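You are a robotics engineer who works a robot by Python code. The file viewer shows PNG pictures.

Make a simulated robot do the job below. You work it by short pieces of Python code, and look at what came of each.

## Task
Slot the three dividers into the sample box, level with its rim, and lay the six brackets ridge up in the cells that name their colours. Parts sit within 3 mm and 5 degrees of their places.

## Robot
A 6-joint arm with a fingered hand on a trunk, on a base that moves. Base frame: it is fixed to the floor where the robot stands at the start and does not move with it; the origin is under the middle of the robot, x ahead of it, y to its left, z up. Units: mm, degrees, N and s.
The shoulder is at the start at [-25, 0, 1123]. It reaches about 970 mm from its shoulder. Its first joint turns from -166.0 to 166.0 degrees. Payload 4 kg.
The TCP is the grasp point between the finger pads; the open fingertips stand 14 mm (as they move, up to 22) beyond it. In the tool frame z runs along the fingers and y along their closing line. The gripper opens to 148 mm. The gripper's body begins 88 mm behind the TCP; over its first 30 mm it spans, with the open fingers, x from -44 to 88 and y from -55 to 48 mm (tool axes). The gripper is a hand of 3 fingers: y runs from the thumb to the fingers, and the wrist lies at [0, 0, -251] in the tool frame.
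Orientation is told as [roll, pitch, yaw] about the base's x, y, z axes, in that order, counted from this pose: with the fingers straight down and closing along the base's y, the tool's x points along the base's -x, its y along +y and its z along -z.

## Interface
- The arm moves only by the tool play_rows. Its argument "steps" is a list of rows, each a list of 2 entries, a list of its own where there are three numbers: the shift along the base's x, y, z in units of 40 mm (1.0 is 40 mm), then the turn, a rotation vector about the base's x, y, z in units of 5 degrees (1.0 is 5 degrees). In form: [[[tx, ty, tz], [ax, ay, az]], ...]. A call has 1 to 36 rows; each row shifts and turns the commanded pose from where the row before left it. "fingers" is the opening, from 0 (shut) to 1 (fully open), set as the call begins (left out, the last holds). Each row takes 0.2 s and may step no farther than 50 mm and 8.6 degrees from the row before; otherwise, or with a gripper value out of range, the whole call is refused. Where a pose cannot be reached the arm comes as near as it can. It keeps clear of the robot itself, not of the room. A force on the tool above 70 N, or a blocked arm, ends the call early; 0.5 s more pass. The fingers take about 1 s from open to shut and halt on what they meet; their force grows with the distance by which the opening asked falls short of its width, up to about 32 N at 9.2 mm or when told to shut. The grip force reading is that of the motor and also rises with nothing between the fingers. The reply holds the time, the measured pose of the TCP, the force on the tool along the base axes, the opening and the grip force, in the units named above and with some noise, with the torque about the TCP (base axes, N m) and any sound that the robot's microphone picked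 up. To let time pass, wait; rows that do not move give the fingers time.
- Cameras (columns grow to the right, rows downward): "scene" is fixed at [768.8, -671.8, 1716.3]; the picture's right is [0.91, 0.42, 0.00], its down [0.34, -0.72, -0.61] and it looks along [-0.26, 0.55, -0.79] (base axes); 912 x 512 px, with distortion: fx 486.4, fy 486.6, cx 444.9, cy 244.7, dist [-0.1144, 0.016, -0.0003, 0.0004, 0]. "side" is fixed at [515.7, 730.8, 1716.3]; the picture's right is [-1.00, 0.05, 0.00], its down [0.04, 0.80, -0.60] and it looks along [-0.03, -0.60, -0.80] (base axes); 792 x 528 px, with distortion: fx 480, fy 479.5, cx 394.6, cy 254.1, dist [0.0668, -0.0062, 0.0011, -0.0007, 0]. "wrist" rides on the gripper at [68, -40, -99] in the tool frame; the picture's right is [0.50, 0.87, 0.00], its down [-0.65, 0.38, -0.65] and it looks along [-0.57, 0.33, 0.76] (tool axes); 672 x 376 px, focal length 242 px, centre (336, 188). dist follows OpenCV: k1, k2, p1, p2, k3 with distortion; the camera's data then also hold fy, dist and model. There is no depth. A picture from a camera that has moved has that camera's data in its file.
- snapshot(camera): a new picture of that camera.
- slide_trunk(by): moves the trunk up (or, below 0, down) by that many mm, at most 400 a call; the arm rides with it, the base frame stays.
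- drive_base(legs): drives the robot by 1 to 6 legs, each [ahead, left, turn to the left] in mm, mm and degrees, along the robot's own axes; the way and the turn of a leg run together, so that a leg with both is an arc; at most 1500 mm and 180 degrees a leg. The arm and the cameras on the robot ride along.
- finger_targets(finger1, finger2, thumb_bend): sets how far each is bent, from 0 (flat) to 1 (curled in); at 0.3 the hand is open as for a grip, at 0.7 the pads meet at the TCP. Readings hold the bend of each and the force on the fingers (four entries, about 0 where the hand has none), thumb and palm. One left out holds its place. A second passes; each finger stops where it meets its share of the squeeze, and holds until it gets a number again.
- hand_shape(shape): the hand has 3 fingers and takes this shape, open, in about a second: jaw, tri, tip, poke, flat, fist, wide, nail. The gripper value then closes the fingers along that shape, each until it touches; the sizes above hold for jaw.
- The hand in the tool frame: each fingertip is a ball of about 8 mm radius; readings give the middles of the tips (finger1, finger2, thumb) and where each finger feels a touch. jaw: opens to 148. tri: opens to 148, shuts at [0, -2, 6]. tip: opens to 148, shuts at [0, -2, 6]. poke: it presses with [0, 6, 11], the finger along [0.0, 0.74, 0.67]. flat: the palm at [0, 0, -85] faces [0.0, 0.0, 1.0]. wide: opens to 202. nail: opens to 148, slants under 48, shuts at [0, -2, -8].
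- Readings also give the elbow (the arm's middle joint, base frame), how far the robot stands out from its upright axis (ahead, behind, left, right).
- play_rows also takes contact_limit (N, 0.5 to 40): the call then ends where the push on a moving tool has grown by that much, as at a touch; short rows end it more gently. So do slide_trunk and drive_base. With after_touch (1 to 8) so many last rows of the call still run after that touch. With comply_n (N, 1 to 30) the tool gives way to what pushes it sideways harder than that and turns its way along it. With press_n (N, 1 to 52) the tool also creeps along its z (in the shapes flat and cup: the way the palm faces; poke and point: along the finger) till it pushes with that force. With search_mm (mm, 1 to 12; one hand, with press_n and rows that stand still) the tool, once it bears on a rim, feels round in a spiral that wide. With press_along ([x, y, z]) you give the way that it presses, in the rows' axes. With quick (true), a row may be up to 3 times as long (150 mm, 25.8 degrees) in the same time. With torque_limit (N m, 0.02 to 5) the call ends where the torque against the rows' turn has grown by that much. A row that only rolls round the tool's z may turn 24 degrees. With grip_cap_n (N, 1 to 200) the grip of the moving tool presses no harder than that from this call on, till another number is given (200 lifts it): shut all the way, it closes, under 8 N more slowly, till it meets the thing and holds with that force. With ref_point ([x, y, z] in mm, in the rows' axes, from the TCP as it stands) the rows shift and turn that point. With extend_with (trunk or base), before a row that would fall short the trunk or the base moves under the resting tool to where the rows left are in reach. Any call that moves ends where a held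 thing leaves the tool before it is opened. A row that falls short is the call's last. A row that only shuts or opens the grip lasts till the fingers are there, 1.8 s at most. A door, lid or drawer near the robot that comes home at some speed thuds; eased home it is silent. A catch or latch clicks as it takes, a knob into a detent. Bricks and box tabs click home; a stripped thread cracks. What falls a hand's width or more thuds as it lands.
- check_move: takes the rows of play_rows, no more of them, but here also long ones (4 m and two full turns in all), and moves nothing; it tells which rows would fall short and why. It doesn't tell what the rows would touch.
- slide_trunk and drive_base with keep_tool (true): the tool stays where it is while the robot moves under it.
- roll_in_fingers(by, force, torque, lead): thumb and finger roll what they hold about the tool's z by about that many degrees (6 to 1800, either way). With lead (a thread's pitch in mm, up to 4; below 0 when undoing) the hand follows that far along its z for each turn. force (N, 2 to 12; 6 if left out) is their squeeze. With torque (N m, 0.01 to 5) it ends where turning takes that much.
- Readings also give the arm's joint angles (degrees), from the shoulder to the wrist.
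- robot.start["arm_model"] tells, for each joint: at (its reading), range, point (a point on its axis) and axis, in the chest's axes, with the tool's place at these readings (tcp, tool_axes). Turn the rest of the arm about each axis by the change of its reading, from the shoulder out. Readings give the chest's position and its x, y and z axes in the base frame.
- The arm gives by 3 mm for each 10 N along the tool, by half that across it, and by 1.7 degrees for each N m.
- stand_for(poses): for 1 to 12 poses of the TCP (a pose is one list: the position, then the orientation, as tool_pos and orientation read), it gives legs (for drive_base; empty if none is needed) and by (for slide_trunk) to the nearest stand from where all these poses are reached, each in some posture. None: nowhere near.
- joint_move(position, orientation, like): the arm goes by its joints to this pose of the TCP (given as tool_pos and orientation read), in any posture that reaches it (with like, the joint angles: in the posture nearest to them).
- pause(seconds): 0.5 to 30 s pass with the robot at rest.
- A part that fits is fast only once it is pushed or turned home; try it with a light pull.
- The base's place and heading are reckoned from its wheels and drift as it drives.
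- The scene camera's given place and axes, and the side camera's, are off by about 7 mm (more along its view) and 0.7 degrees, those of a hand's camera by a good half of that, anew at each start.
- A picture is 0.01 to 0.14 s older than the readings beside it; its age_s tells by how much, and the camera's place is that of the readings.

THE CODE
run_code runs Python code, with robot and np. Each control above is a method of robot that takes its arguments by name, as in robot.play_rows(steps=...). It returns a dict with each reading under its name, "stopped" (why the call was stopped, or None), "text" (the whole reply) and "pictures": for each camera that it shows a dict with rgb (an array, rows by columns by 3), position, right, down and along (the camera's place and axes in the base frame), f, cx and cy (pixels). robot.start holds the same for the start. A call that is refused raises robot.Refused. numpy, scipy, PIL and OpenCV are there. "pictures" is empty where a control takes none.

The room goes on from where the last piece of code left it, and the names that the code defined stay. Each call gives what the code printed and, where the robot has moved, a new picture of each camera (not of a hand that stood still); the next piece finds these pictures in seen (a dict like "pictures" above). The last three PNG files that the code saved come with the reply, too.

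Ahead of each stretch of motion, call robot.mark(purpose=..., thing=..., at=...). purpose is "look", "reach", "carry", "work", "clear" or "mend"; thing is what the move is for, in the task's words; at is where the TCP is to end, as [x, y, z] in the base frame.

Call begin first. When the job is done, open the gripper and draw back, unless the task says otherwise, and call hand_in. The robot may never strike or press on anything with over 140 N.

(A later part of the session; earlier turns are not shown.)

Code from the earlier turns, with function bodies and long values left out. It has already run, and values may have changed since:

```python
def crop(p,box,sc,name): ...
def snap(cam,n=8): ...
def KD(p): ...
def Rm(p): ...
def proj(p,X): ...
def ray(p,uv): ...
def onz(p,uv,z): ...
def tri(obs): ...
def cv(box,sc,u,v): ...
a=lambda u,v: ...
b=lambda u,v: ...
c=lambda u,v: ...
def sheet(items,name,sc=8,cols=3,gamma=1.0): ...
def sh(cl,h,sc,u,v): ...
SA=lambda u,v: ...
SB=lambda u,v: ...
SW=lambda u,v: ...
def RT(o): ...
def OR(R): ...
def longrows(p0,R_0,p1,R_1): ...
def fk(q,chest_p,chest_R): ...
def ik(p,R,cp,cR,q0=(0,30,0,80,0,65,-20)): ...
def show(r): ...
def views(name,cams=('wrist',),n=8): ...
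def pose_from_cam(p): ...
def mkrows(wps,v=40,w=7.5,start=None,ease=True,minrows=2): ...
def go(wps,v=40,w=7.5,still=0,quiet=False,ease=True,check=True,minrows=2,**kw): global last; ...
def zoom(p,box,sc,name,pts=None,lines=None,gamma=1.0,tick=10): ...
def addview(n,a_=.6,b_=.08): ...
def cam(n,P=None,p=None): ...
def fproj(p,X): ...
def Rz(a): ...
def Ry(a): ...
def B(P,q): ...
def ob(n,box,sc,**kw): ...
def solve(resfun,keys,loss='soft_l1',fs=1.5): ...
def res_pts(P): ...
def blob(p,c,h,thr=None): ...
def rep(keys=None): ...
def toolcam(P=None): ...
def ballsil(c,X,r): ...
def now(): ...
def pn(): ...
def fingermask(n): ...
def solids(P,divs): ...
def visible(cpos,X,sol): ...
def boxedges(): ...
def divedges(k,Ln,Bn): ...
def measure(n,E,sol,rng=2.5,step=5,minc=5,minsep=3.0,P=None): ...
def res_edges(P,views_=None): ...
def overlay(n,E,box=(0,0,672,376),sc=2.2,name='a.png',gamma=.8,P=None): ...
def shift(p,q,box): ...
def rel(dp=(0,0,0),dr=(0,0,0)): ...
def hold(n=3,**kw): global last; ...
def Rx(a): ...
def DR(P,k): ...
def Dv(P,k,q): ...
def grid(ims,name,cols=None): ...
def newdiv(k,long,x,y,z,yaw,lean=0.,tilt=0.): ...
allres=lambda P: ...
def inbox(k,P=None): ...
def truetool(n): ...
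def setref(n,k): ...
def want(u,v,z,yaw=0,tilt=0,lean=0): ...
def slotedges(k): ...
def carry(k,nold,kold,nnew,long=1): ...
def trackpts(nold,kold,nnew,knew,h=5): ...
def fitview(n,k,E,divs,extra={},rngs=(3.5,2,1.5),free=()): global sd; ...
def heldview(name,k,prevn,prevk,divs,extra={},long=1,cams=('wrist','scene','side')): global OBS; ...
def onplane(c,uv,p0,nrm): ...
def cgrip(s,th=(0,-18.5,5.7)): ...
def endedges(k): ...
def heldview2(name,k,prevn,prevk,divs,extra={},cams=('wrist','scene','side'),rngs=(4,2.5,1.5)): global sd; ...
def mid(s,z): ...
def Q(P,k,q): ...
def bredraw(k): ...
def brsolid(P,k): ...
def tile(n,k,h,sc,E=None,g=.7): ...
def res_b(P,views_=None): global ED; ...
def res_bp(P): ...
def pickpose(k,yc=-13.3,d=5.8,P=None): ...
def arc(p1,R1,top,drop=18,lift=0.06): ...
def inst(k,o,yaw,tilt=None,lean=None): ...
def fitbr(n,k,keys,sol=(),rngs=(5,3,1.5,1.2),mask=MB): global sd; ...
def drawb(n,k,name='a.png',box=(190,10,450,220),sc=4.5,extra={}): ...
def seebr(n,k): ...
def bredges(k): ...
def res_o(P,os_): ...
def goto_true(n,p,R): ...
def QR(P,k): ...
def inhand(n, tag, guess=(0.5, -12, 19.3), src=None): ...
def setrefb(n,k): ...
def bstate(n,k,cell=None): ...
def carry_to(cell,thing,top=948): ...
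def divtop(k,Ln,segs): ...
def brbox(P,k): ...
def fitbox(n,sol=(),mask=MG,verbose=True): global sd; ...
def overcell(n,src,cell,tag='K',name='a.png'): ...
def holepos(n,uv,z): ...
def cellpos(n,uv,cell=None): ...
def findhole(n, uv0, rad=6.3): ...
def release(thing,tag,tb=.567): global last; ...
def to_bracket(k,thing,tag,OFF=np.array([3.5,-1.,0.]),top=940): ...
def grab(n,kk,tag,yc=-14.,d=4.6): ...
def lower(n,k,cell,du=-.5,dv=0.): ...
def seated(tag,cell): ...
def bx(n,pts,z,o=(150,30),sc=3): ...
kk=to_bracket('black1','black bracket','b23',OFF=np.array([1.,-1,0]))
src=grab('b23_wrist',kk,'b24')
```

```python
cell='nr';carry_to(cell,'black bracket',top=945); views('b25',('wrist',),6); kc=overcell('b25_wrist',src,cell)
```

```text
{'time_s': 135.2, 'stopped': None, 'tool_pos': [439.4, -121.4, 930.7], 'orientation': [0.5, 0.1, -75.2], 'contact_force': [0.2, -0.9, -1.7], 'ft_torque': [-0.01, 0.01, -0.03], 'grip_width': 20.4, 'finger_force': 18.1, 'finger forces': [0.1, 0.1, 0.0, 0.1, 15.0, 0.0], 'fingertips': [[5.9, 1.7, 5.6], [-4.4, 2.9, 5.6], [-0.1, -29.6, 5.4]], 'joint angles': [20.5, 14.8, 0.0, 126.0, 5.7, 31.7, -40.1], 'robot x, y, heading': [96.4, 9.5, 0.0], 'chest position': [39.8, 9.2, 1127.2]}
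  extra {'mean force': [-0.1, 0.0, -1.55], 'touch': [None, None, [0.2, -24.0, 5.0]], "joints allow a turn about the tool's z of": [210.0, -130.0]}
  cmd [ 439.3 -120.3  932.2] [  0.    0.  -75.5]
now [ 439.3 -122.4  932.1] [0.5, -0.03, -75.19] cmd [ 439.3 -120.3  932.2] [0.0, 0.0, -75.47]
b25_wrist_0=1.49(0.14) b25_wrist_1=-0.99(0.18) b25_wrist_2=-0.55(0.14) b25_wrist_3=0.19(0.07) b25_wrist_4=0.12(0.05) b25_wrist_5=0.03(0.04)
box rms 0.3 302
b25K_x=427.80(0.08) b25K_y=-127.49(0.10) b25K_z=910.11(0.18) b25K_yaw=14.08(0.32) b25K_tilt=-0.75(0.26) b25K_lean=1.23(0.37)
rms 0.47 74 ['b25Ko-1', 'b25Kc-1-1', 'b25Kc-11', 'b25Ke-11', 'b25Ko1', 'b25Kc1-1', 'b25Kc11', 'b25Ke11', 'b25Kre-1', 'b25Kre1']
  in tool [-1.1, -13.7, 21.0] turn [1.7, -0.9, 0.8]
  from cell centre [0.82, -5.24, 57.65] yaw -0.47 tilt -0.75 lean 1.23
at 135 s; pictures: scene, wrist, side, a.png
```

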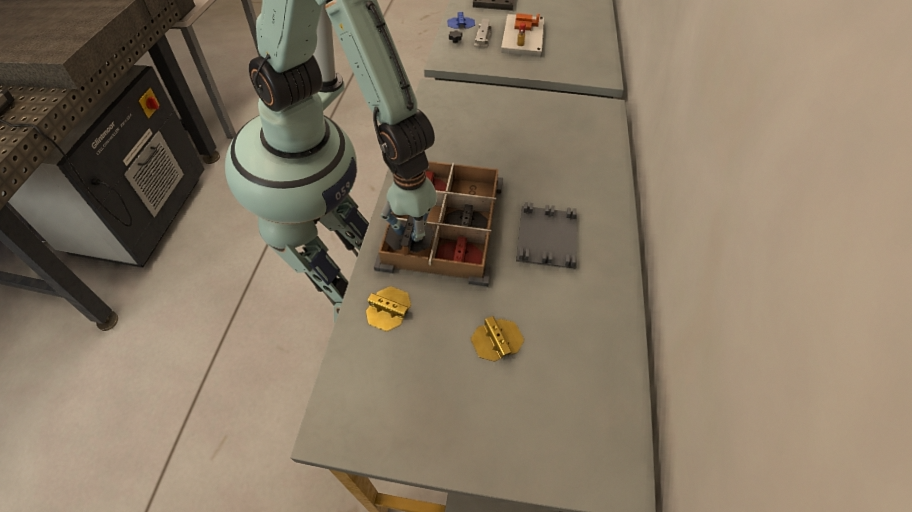

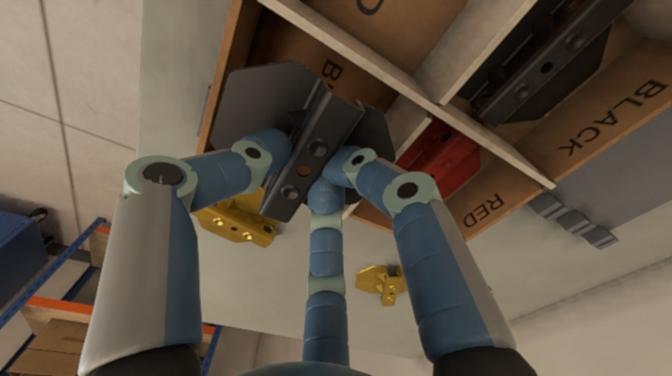

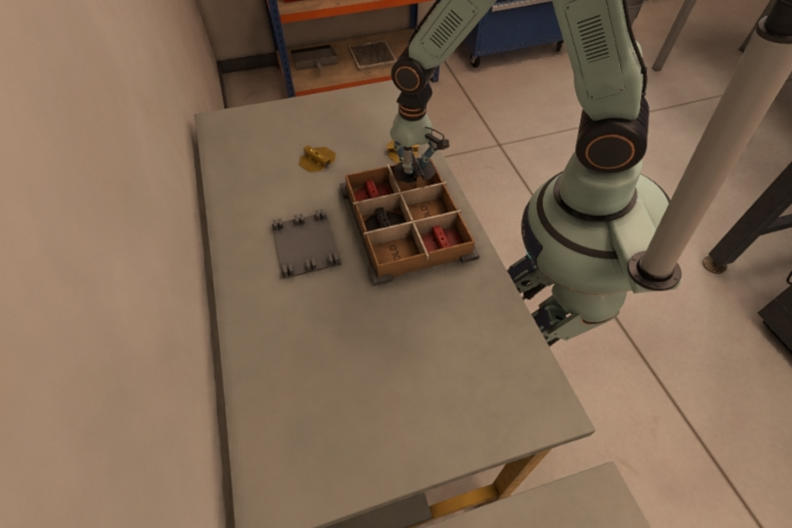

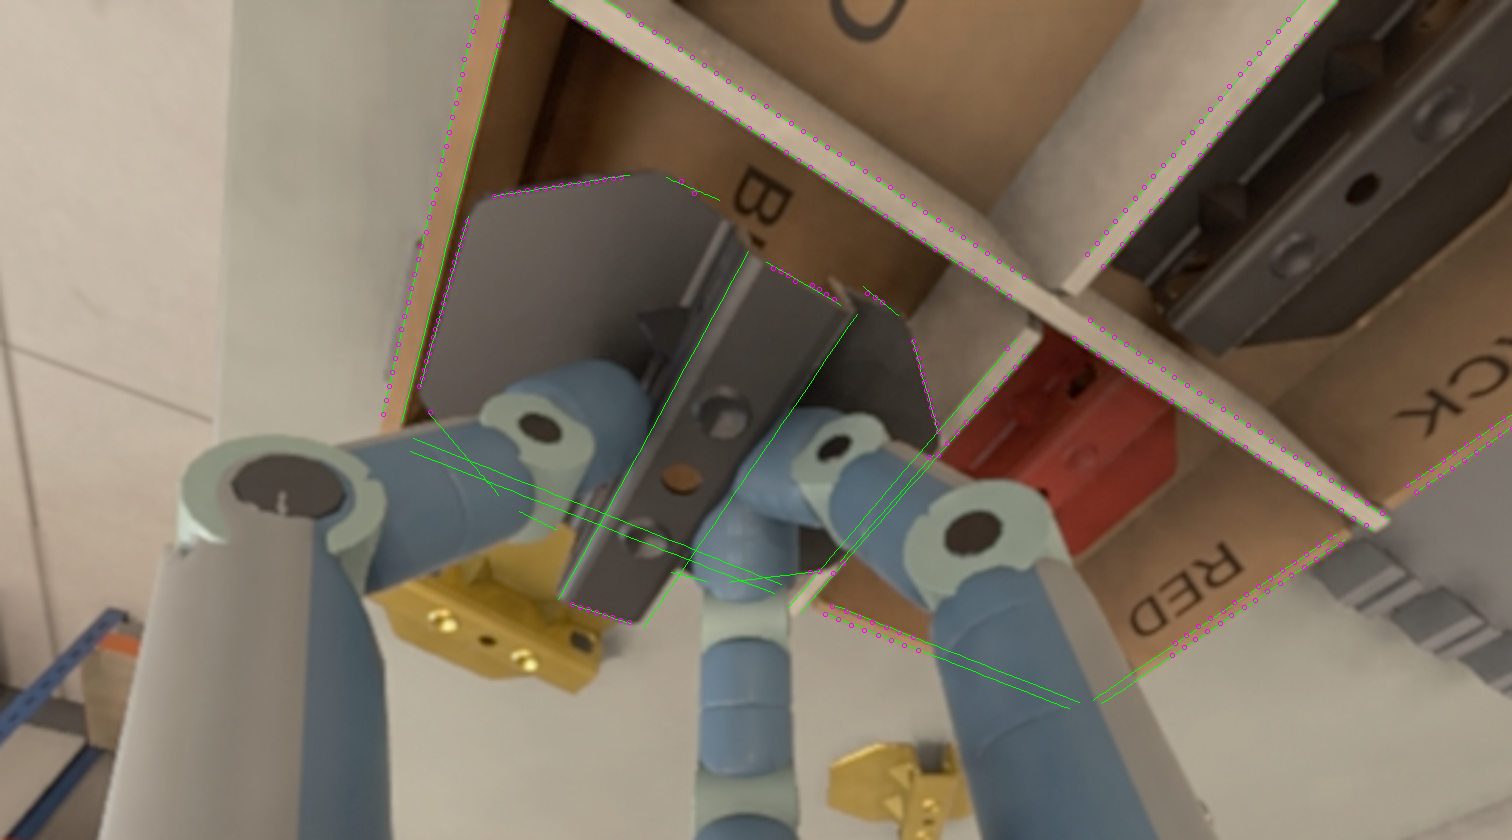

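```python
lower('b25_wrist',kc,cell,du=-.1,dv=.7); e,hz=seated('b26',cell);k=inhand('b26_wrist','K',src=('b25_wrist',kc));bstate('b26_wrist',k,cell)
```

```text
{'time_s': 138.6, 'stopped': "stopped in row 13: the force on the tool changed by as much as was asked; the commanded pose now lies on the row's line, as far along as the tool got", 'tool_pos': [437.3, -116.4, 873.1], 'orientation': [0.3, 0.1, -74.7], 'contact_force': [-0.6, 0.3, 1.1], 'ft_torque': [0.01, 0.0, 0.01], 'grip_width': 20.5, 'finger_force': 18.8, 'finger forces': [0.0, 0.0, 0.0, 0.0, 16.0, 0.0], 'fingertips': [[5.9, 1.7, 5.6], [-5.2, 2.2, 5.7], [-0.1, -29.6, 5.4]], 'joint angles': [19.4, 22.4, 0.0, 127.6, 7.5, 22.5, -41.4], 'robot x, y, heading': [96.4, 9.5, 0.0], 'chest position': [39.6, 9.4, 1127.2]}
  extra {'touch': [None, None, [-0.5, -23.9, 5.1]], "joints allow a turn about the tool's z of": [210.0, -130.0], 'stopped in row 13': "the force on the tool changed by as much as was asked; the commanded pose now lies on the row's line, as far along as the tool got"}
  cmd [ 437.3 -116.4  873.1] [  0.3   0.1 -74.7]
now [ 438.8 -116.2  874. ] [0.49, 0.04, -74.74] cmd [ 437.3 -116.4  873.1] [0.3, 0.1, -74.7]
b26_wrist_0=-0.39(0.06) b26_wrist_1=-0.68(0.07) b26_wrist_2=0.42(0.05) b26_wrist_3=0.15(0.03) b26_wrist_4=0.14(0.03) b26_wrist_5=0.02(0.03)
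box rms 0.44 442
hole [302.5 171.2] nr [-0.02, 0.68] tcp over floor 21.66
  in tool [-1.1, -13.7, 21.0] turn [1.7, -0.9, 0.8]
  from cell centre [0.07, 1.55, 0.56] yaw -0.03 tilt -0.72 lean 1.28
at 139 s; pictures: scene, wrist, side, a.png
```

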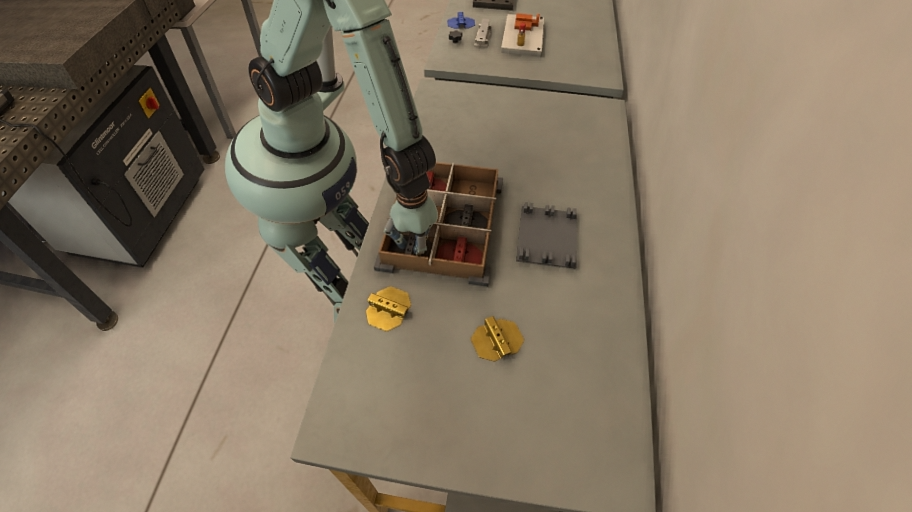

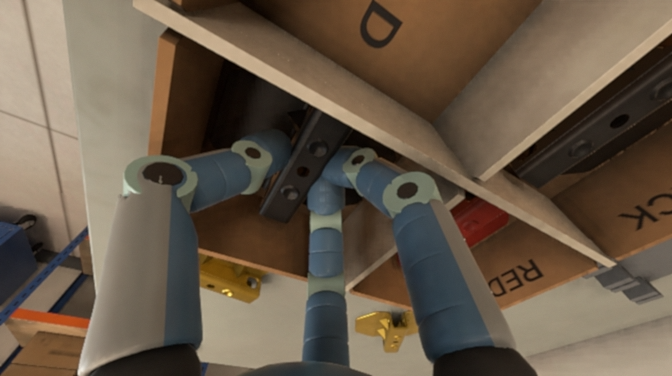

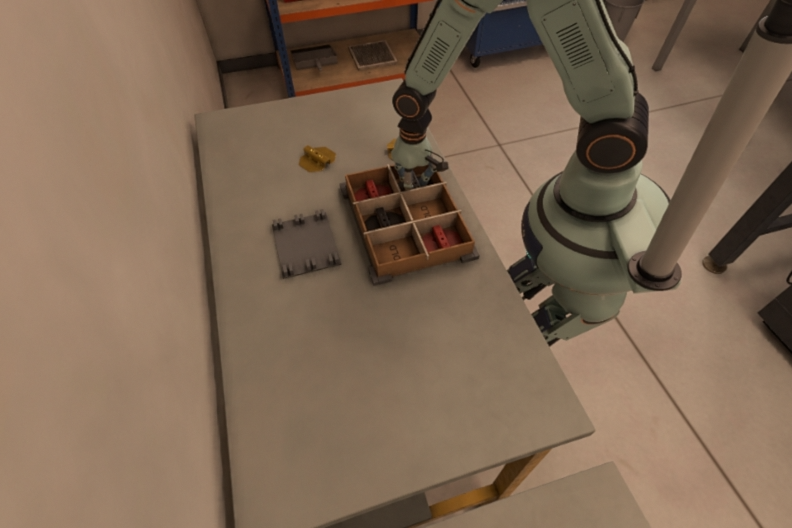

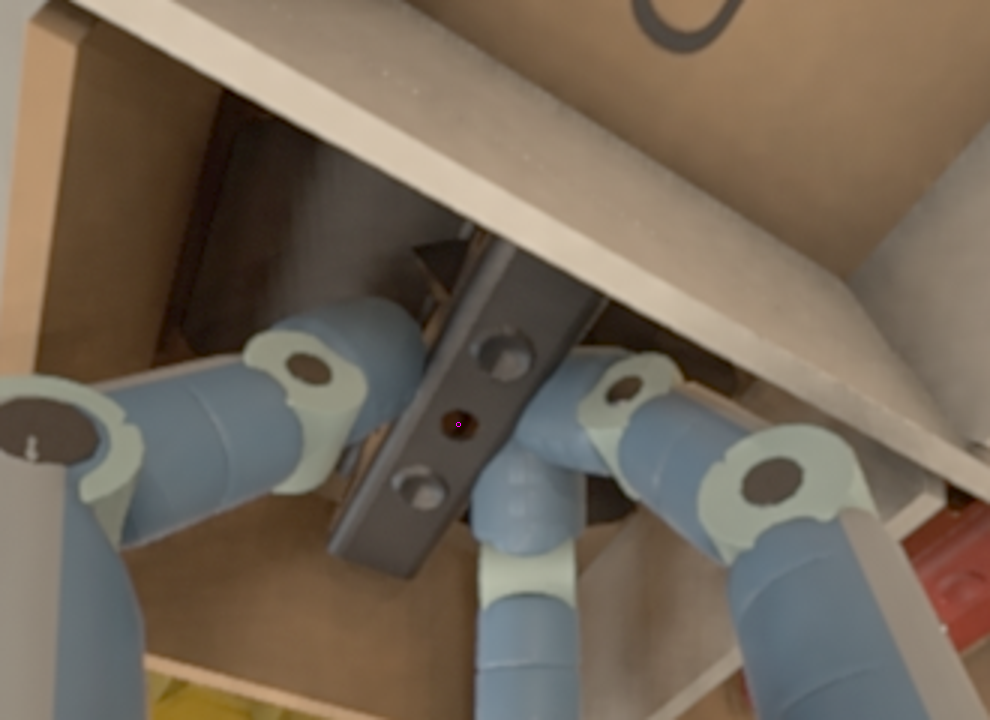

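```python
release('black bracket','b27',.555)
```

```text
{'time_s': 139.6, 'stopped': None, 'tool_pos': [436.7, -115.0, 873.5], 'orientation': [0.3, 0.1, -74.7], 'contact_force': [0.7, -0.4, -0.5], 'ft_torque': [0.02, -0.01, 0.0], 'grip_width': 26.8, 'finger_force': 0.2, 'finger forces': [0.1, 0.1, 0.0, 0.1, 0.0, 0.0], 'fingertips': [[9.0, 3.9, 5.9], [-9.3, 5.0, 6.2], [0.1, -36.5, 5.9]], 'joint angles': [19.4, 22.6, 0.0, 127.6, 7.5, 22.4, -41.4], 'robot x, y, heading': [96.4, 9.5, 0.0], 'chest position': [39.7, 9.4, 1127.2]}
  extra {'mean force': [-0.18, -0.05, 0.58]}
[0.69, 0.69, 0.54]
b27_wrist_0=0.78(0.06) b27_wrist_1=-1.19(0.07) b27_wrist_2=-0.33(0.05) b27_wrist_3=0.18(0.03) b27_wrist_4=0.10(0.03) b27_wrist_5=-0.04(0.03)
box rms 0.44 440
hole [300.8 171.8] ('nr', [-0.71, 0.64])
at 140 s; pictures: scene, wrist, side, b.png
```

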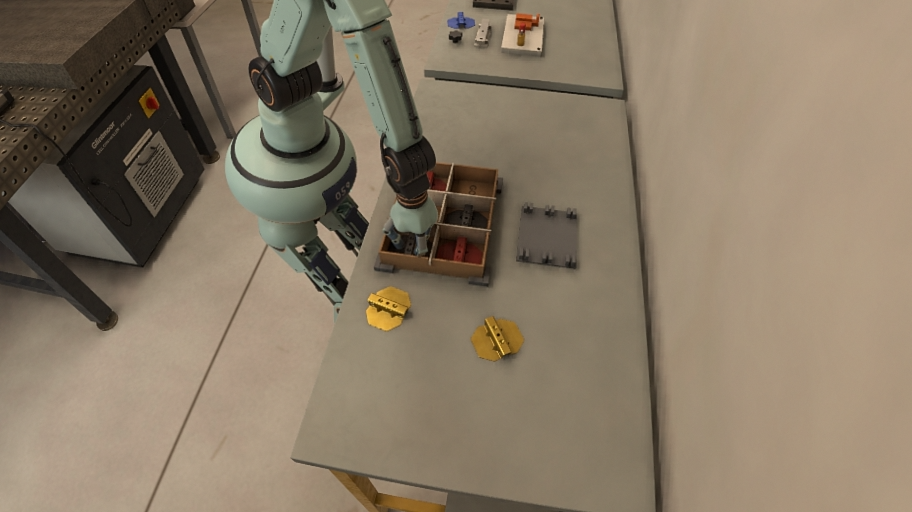

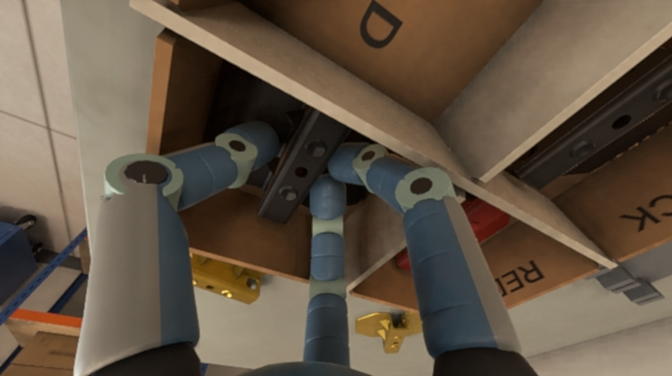

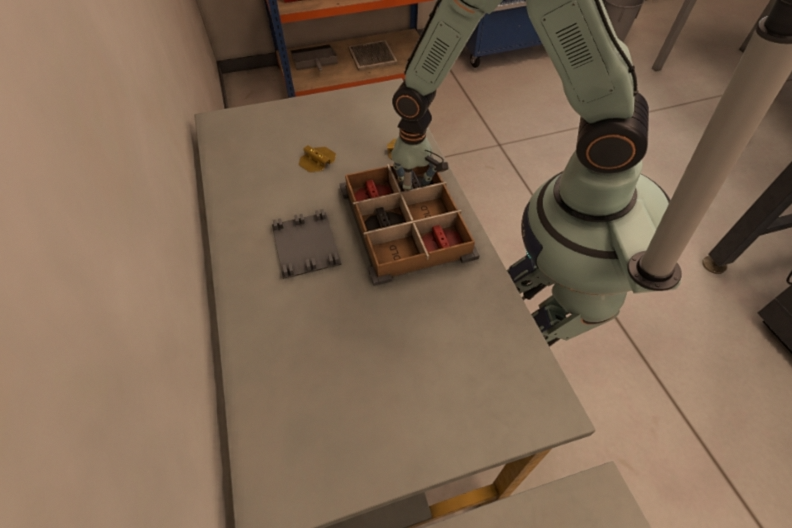

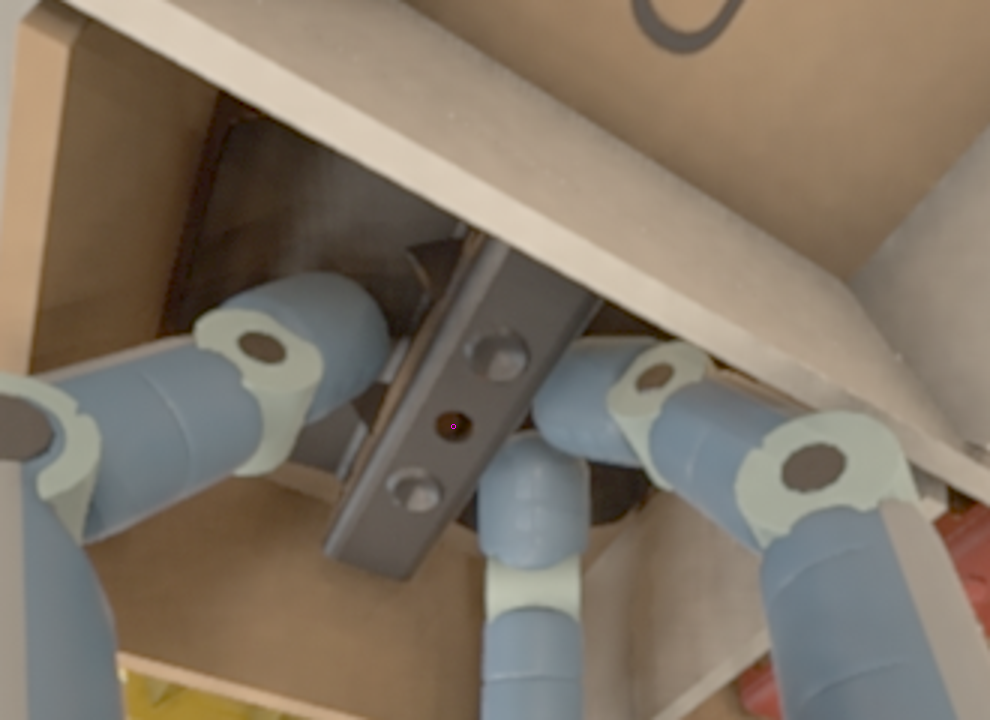

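```python
kk=to_bracket('gold1','gold bracket','b28',OFF=np.array([0.5,-.5,0]),top=936)
```

```text
up None [0.7, 0.2, 1.0] [[9.0, 3.9, 5.9], [-9.3, 5.0, 6.2], [0.1, -36.5, 5.9]]
{'time_s': 143.8, 'stopped': None, 'tool_pos': [447.2, -253.0, 892.6], 'orientation': [0.3, -0.3, 0.8], 'contact_force': [-0.6, 0.3, 0.4], 'ft_torque': [0.01, 0.03, 0.01], 'grip_width': 26.2, 'finger_force': 0.1, 'finger forces': [0.0, 0.0, 0.0, 0.1, 0.0, 0.0], 'fingertips': [[9.0, 3.9, 5.9], [-9.3, 5.0, 6.2], [0.1, -36.5, 5.9]], 'joint angles': [35.6, 27.5, 0.0, 113.3, 9.0, 33.2, -133.6], 'robot x, y, heading': [96.4, 9.5, 0.0], 'chest position': [39.6, 9.5, 1127.2]}
  extra {'mean force': [-0.05, -0.57, -0.24], "joints allow a turn about the tool's z of": [300.0, -40.0]}
  cmd [ 446.4 -253.1  892.4] [0. 0. 1.]
now [ 447.6 -253.1  893.8] [0.39, -0.38, 0.76] cmd [ 446.4 -253.1  892.4] [0.0, 0.0, 1.0]
b28gold1_x=448.02(0.07) b28gold1_y=-269.46(0.08) b28gold1_z=851.26(0.21) b28gold1_yaw=90.88(0.22)
rms 0.71 71 ['b28gold1o-1', 'b28gold1c-1-1', 'b28gold1c-11', 'b28gold1e-11', 'b28gold1e1-1', 'b28gold1c11', 'b28gold1e11', 'b28gold1re-1', 'b28gold1re1']
ridge top centre in tool [ -0.  -16.5  22.7]
at 144 s; pictures: scene, wrist, side, a.png
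```

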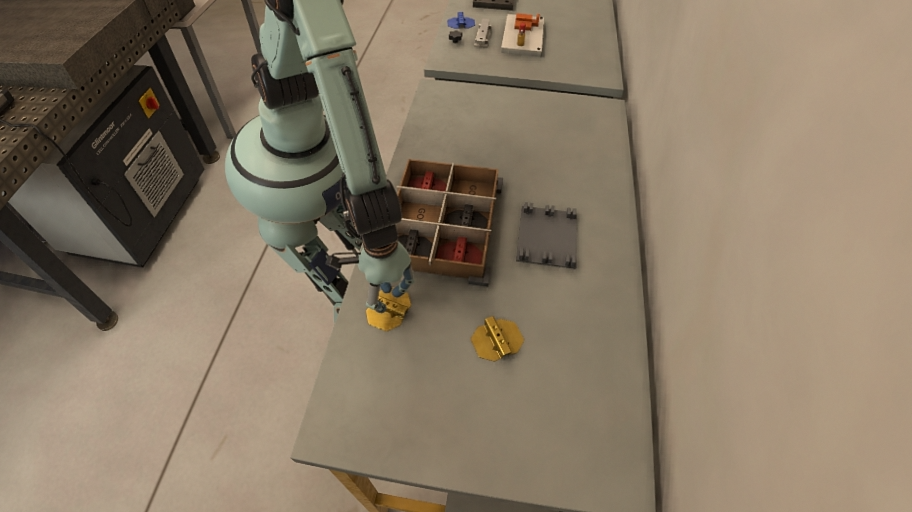

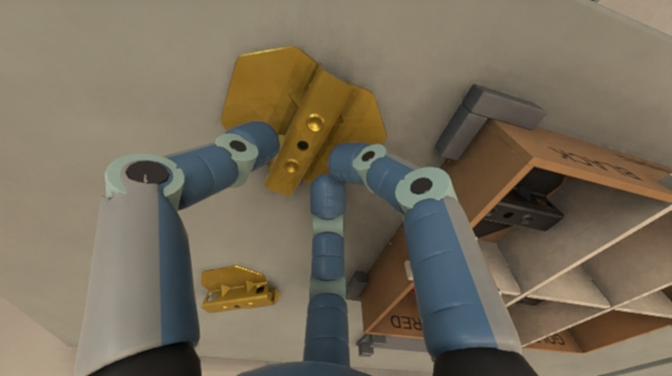

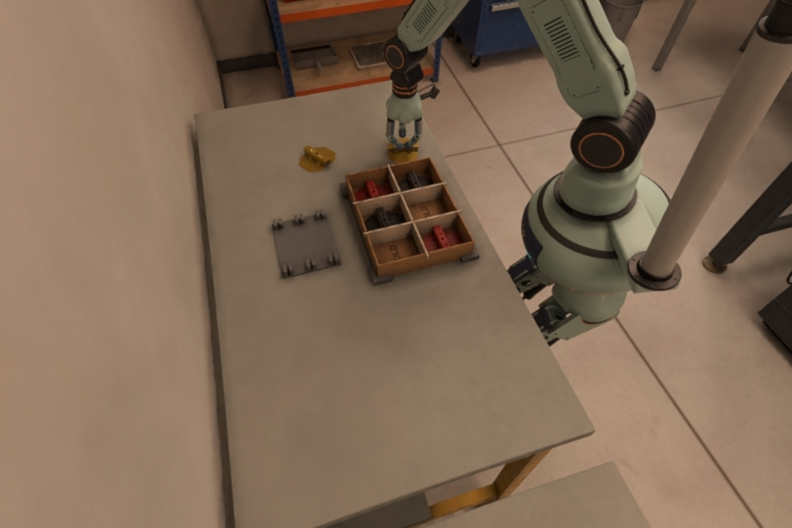

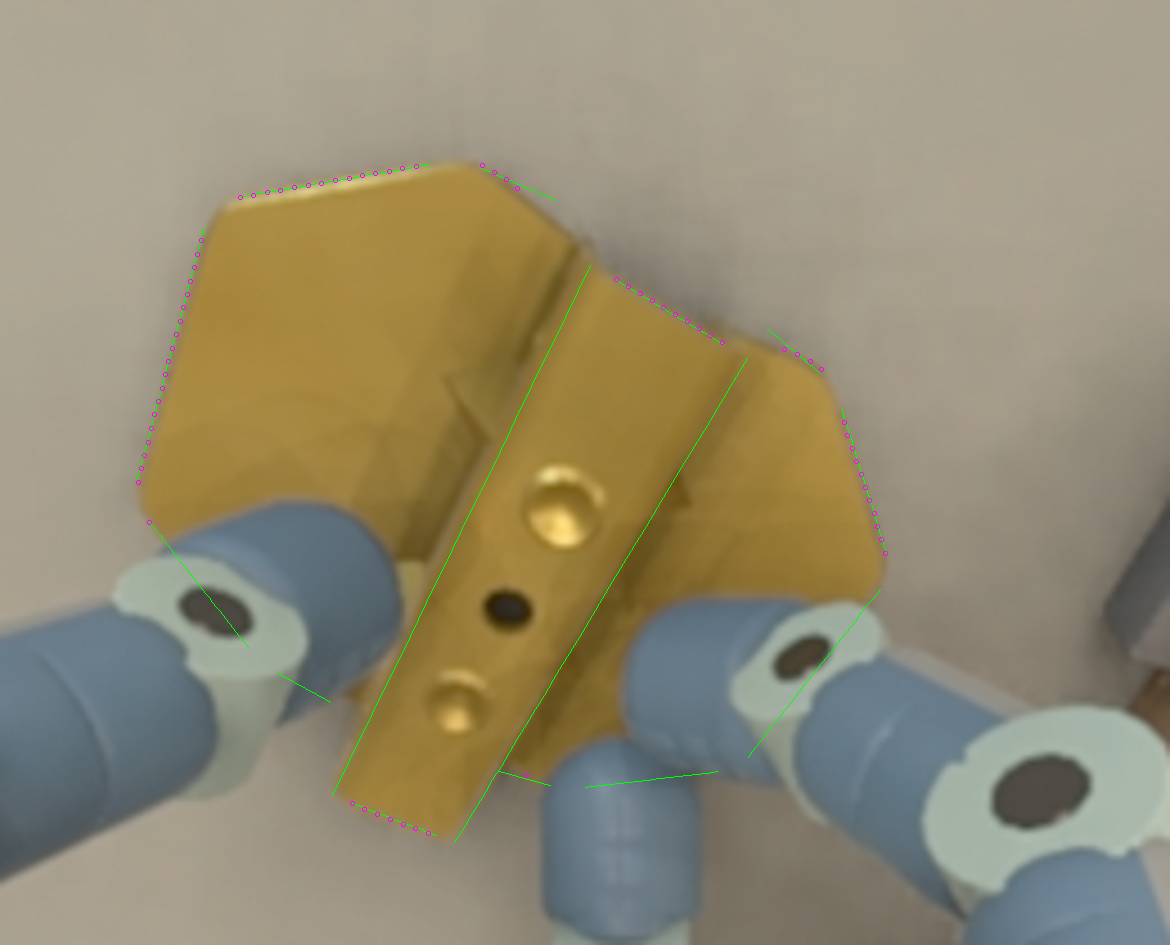

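```python
src=grab('b28_wrist',kk,'b29');print(src)
```

```text
step [  0.2  -2.3 -21.9]
{'time_s': 145.2, 'stopped': None, 'tool_pos': [445.6, -255.4, 869.6], 'orientation': [0.3, -0.2, 0.5], 'contact_force': [0.2, 0.3, 0.2], 'ft_torque': [-0.01, -0.02, -0.01], 'grip_width': 26.2, 'finger_force': 0.1, 'finger forces': [0.0, 0.0, 0.0, 0.0, 0.0, 0.0], 'fingertips': [[9.0, 3.9, 5.9], [-9.3, 5.0, 6.2], [0.1, -36.5, 5.9]], 'joint angles': [35.7, 30.2, 0.0, 113.2, 9.7, 30.6, -134.5], 'robot x, y, heading': [96.4, 9.5, 0.0], 'chest position': [39.6, 9.4, 1127.2]}
  extra {"joints allow a turn about the tool's z of": [300.0, -30.0]}
  cmd [ 446.6 -255.5  870.5] [0.  0.  1.1]
now [ 446.2 -256.   871.9] [0.3, -0.34, 0.66] cmd [ 446.6 -255.5  870.5] [0.0, 0.0, 1.12]
{'time_s': 146.1, 'stopped': None, 'tool_pos': [446.0, -255.3, 869.2], 'orientation': [0.3, -0.2, 0.6], 'contact_force': [0.3, 0.8, -0.2], 'ft_torque': [-0.02, 0.06, 0.02], 'grip_width': 20.3, 'finger_force': 18.3, 'finger forces': [0.1, 0.0, 0.0, 0.0, 7.5, 0.0], 'fingertips': [[5.7, 2.7, 5.7], [-6.7, 2.1, 7.2], [-0.8, -29.3, 4.4]], 'joint angles': [35.7, 30.3, 0.0, 113.1, 9.7, 30.6, -134.4], 'robot x, y, heading': [96.4, 9.5, 0.0], 'chest position': [39.7, 9.4, 1127.2]}
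  extra {'mean force': [0.12, 0.02, -0.17], 'touch': [None, None, [0.2, -24.1, 4.5]], "joints allow a turn about the tool's z of": [300.0, -30.0]}
now [ 446.6 -255.9  871.5] [0.31, -0.31, 0.68] cmd [ 446.6 -255.5  870.5] [0.0, 0.0, 1.12]
b29K_x=447.75(0.07) b29K_y=-269.69(0.07) b29K_z=850.15(0.14) b29K_yaw=91.64(0.19)
rms 0.79 68 ['b29Ko-1', 'b29Kc-11', 'b29Ke-11', 'b29Ko1', 'b29Kc1-1', 'b29Kc11', 'b29Ke11', 'b29Kre-1']
  in tool [-0.8, -13.9, 21.3] turn [0.3, 0.3, -1.0]
('b29_wrist', 'b29K')
at 146 s; pictures: scene, wrist, side, b.png
```

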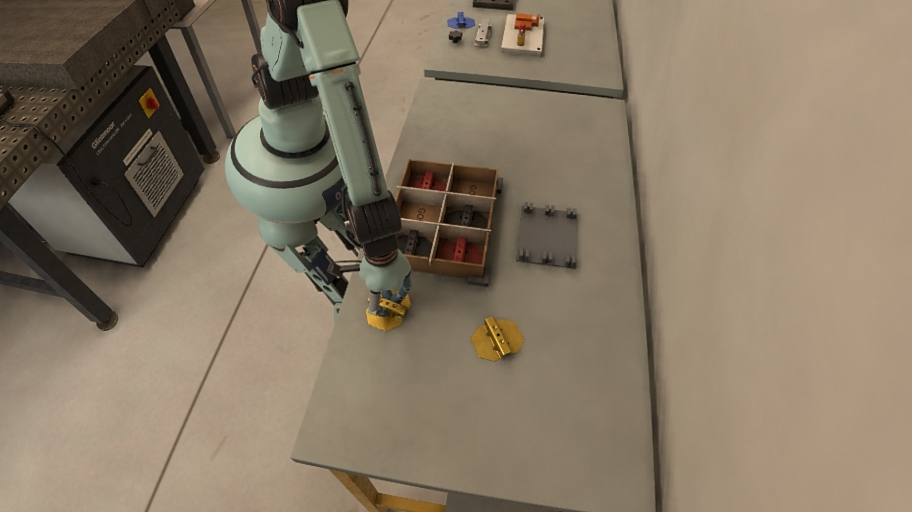

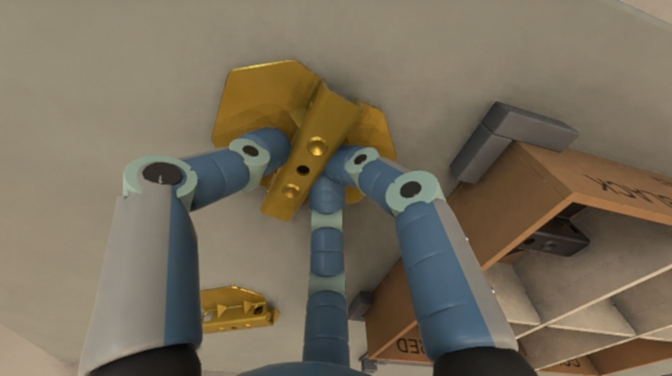

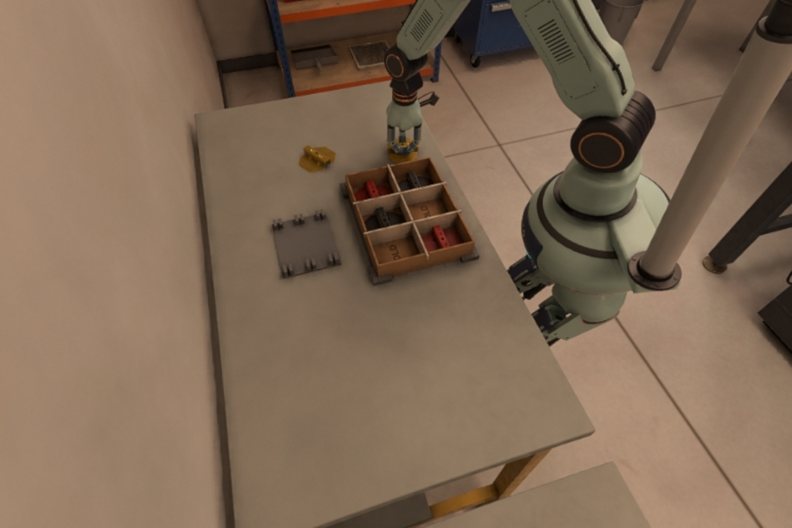

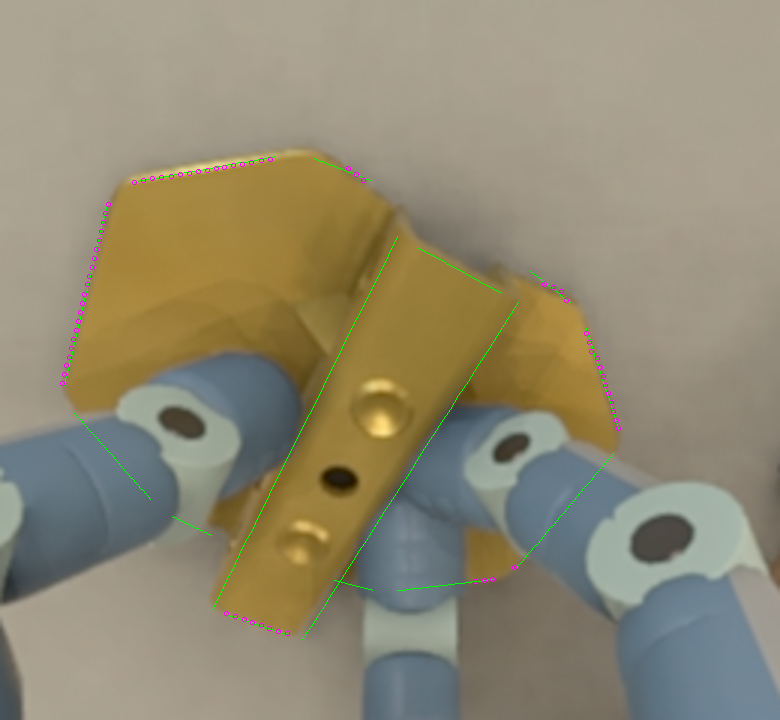

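```python
cell='nm';carry_to(cell,'gold bracket',top=945); views('b30',('wrist',),6); kc=overcell('b30_wrist',src,cell)
```

```text
{'time_s': 149.7, 'stopped': None, 'tool_pos': [414.4, -26.3, 931.0], 'orientation': [0.2, -0.2, -76.2], 'contact_force': [0.2, 0.9, -0.3], 'ft_torque': [-0.02, -0.02, 0.01], 'grip_width': 19.7, 'finger_force': 17.6, 'finger forces': [0.0, 0.1, 0.0, 0.1, 14.4, 0.0], 'fingertips': [[5.6, 1.1, 6.4], [-5.4, 2.0, 5.7], [-0.8, -29.3, 4.4]], 'joint angles': [6.0, 9.9, 0.0, 134.5, 1.2, 27.7, -20.8], 'robot x, y, heading': [96.4, 9.5, 0.0], 'chest position': [39.7, 9.4, 1127.2]}
  extra {'mean force': [0.18, 0.38, -1.52], 'touch': [None, None, [-0.2, -23.7, 5.5]], "joints allow a turn about the tool's z of": [190.0, -150.0]}
  cmd [415.1 -26.8 930.1] [  0.   0. -76.]
now [414.7 -25.6 930.2] [0.23, -0.36, -76.17] cmd [415.1 -26.8 930.1] [0.0, 0.0, -75.97]
b30_wrist_0=1.09(0.11) b30_wrist_1=-0.58(0.11) b30_wrist_2=-0.27(0.12) b30_wrist_3=-0.05(0.03) b30_wrist_4=-0.00(0.04) b30_wrist_5=-0.03(0.03)
box rms 0.56 377
b30K_x=402.75(0.07) b30K_y=-29.80(0.10) b30K_z=909.28(0.16) b30K_yaw=14.79(0.29) b30K_tilt=-1.06(0.17) b30K_lean=0.76(0.33)
rms 0.84 81 ['b30Ko-1', 'b30Kc-1-1', 'b30Ke-1-1', 'b30Kc-11', 'b30Ke-11', 'b30Ko1', 'b30Kc1-1', 'b30Kc11', 'b30Ke11', 'b30Kre-1', 'b30Kre1']
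  in tool [-0.2, -13.6, 20.6] turn [1.0, -0.7, -1.0]
  from cell centre [1.1, 1.41, 56.82] yaw 0.24 tilt -1.06 lean 0.76
at 150 s; pictures: scene, wrist, side, a.png
```

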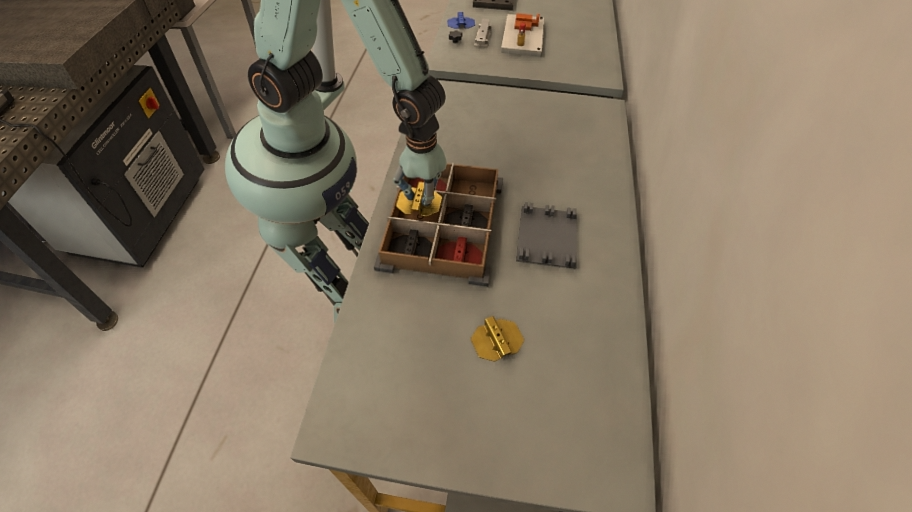

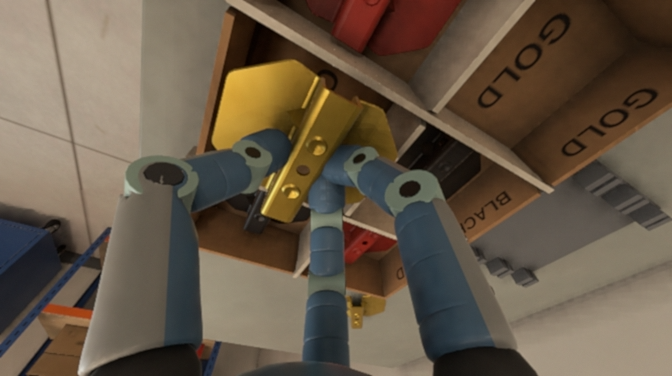

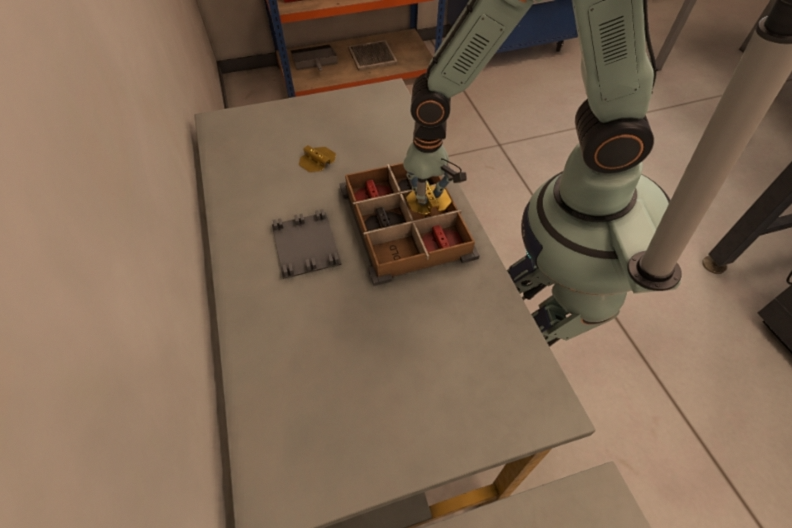

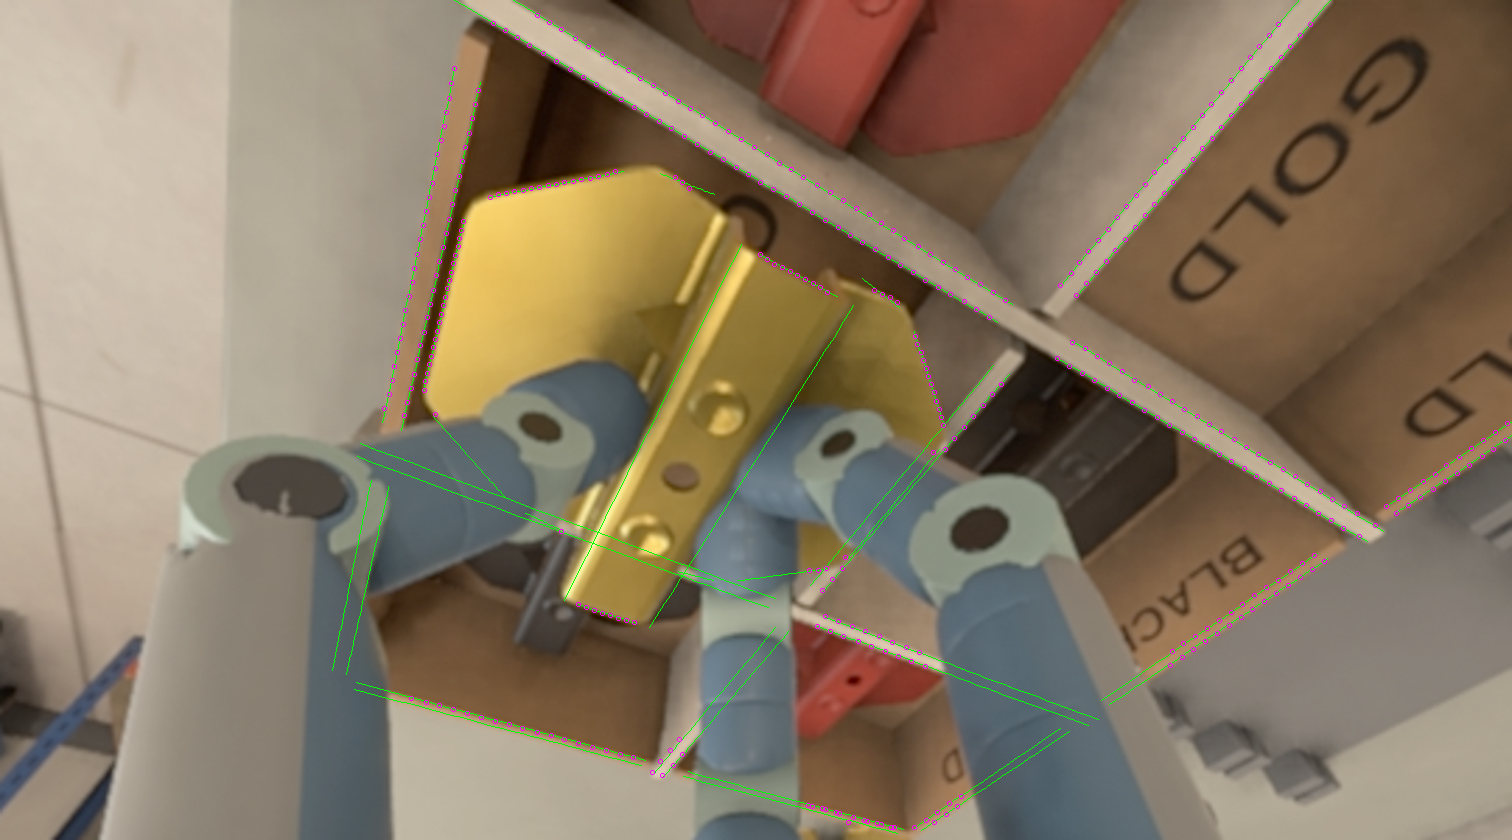

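```python
lower('b30_wrist',kc,cell,du=0.,dv=0.); e,hz=seated('b31',cell);k=inhand('b31_wrist','K',src=('b30_wrist',kc));bstate('b31_wrist',k,cell)
```

```text
{'time_s': 152.8, 'stopped': "stopped in row 12: the force on the tool changed by as much as was asked; the commanded pose now lies on the row's line, as far along as the tool got", 'tool_pos': [415.0, -27.2, 874.8], 'orientation': [0.2, -0.2, -76.2], 'contact_force': [0.2, -0.4, -0.1], 'ft_torque': [0.01, 0.02, -0.03], 'grip_width': 20.1, 'finger_force': 17.9, 'finger forces': [0.0, 0.0, 0.0, 0.0, 15.4, 0.0], 'fingertips': [[6.0, 1.5, 5.7], [-5.4, 2.0, 5.7], [-0.8, -29.3, 4.4]], 'joint angles': [6.1, 18.7, 0.0, 135.3, 1.9, 18.1, -21.6], 'robot x, y, heading': [96.4, 9.5, 0.0], 'chest position': [39.7, 9.4, 1127.2]}
  extra {'touch': [None, None, [-0.6, -24.6, 4.9]], "joints allow a turn about the tool's z of": [190.0, -150.0], 'stopped in row 12': "the force on the tool changed by as much as was asked; the commanded pose now lies on the row's line, as far along as the tool got"}
  cmd [415.  -27.2 874.8] [  0.2  -0.2 -76.2]
now [414.5 -25.6 874.6] [0.18, -0.33, -76.16] cmd [415.  -27.2 874.8] [0.2, -0.2, -76.2]
b31_wrist_0=1.55(0.05) b31_wrist_1=-1.59(0.06) b31_wrist_2=-0.23(0.05) b31_wrist_3=-0.14(0.02) b31_wrist_4=-0.01(0.02) b31_wrist_5=0.02(0.02)
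box rms 0.65 498
hole [303.  170.2] nm [1.08, -1.04] tcp over floor 22.08
  in tool [-0.2, -13.6, 20.6] turn [1.0, -0.7, -1.0]
  from cell centre [1.13, 0.15, 1.41] yaw 0.32 tilt -1.13 lean 0.82
at 153 s; pictures: scene, wrist, side, a.png
```

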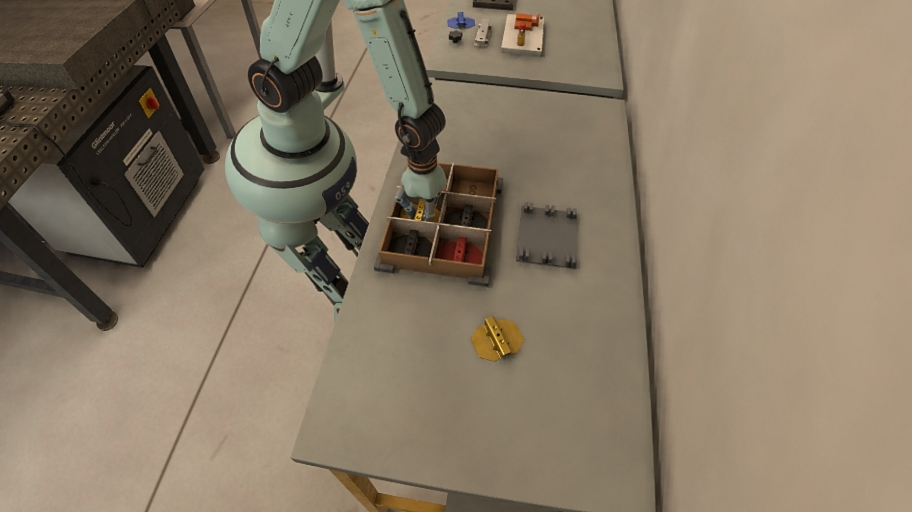

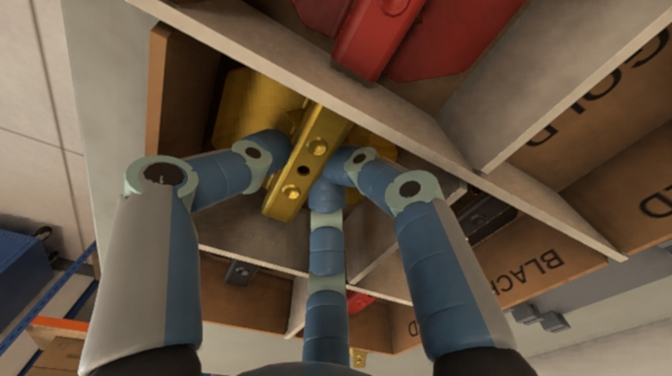

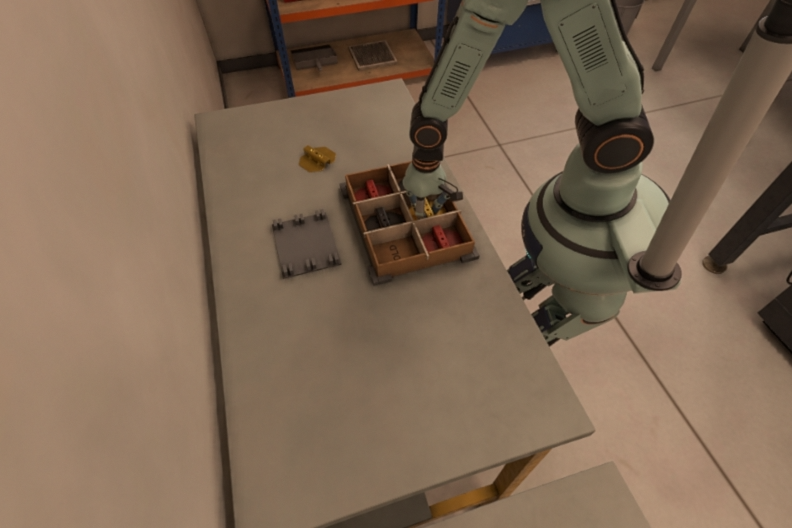

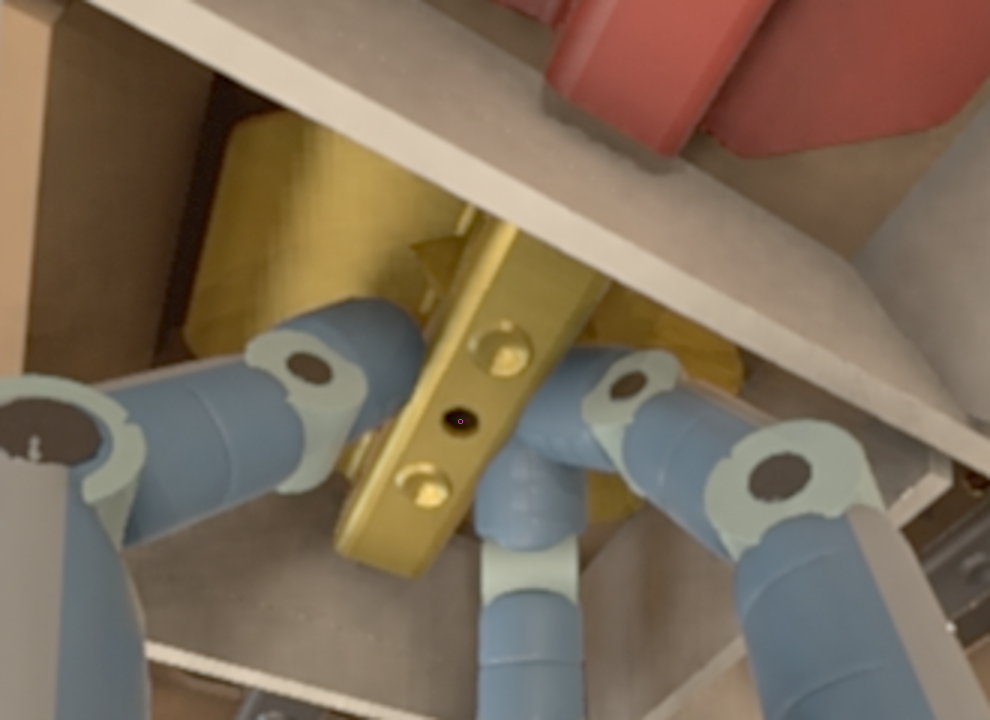

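```python
release('gold bracket','b32',.555)
```

```text
{'time_s': 153.8, 'stopped': None, 'tool_pos': [415.0, -27.3, 874.8], 'orientation': [0.2, -0.2, -76.2], 'contact_force': [-0.4, -0.4, -0.6], 'ft_torque': [0.0, -0.01, 0.0], 'grip_width': 26.1, 'finger_force': 0.1, 'finger forces': [0.1, 0.1, 0.0, 0.1, 0.0, 0.0], 'fingertips': [[7.7, 4.0, 5.6], [-9.1, 5.2, 6.3], [-0.2, -36.0, 6.1]], 'joint angles': [6.1, 18.7, 0.0, 135.3, 1.9, 18.1, -21.7], 'robot x, y, heading': [96.4, 9.5, 0.0], 'chest position': [39.7, 9.4, 1127.2]}
  extra {'mean force': [0.3, -0.04, -0.4]}
[0.69, 0.69, 0.54]
b32_wrist_0=1.57(0.05) b32_wrist_1=-1.60(0.06) b32_wrist_2=-0.21(0.05) b32_wrist_3=-0.14(0.02) b32_wrist_4=-0.01(0.02) b32_wrist_5=0.02(0.02)
box rms 0.65 513
hole [301.  169.8] ('nm', [0.06, -1.24])
at 154 s; pictures: scene, wrist, side, b.png
```

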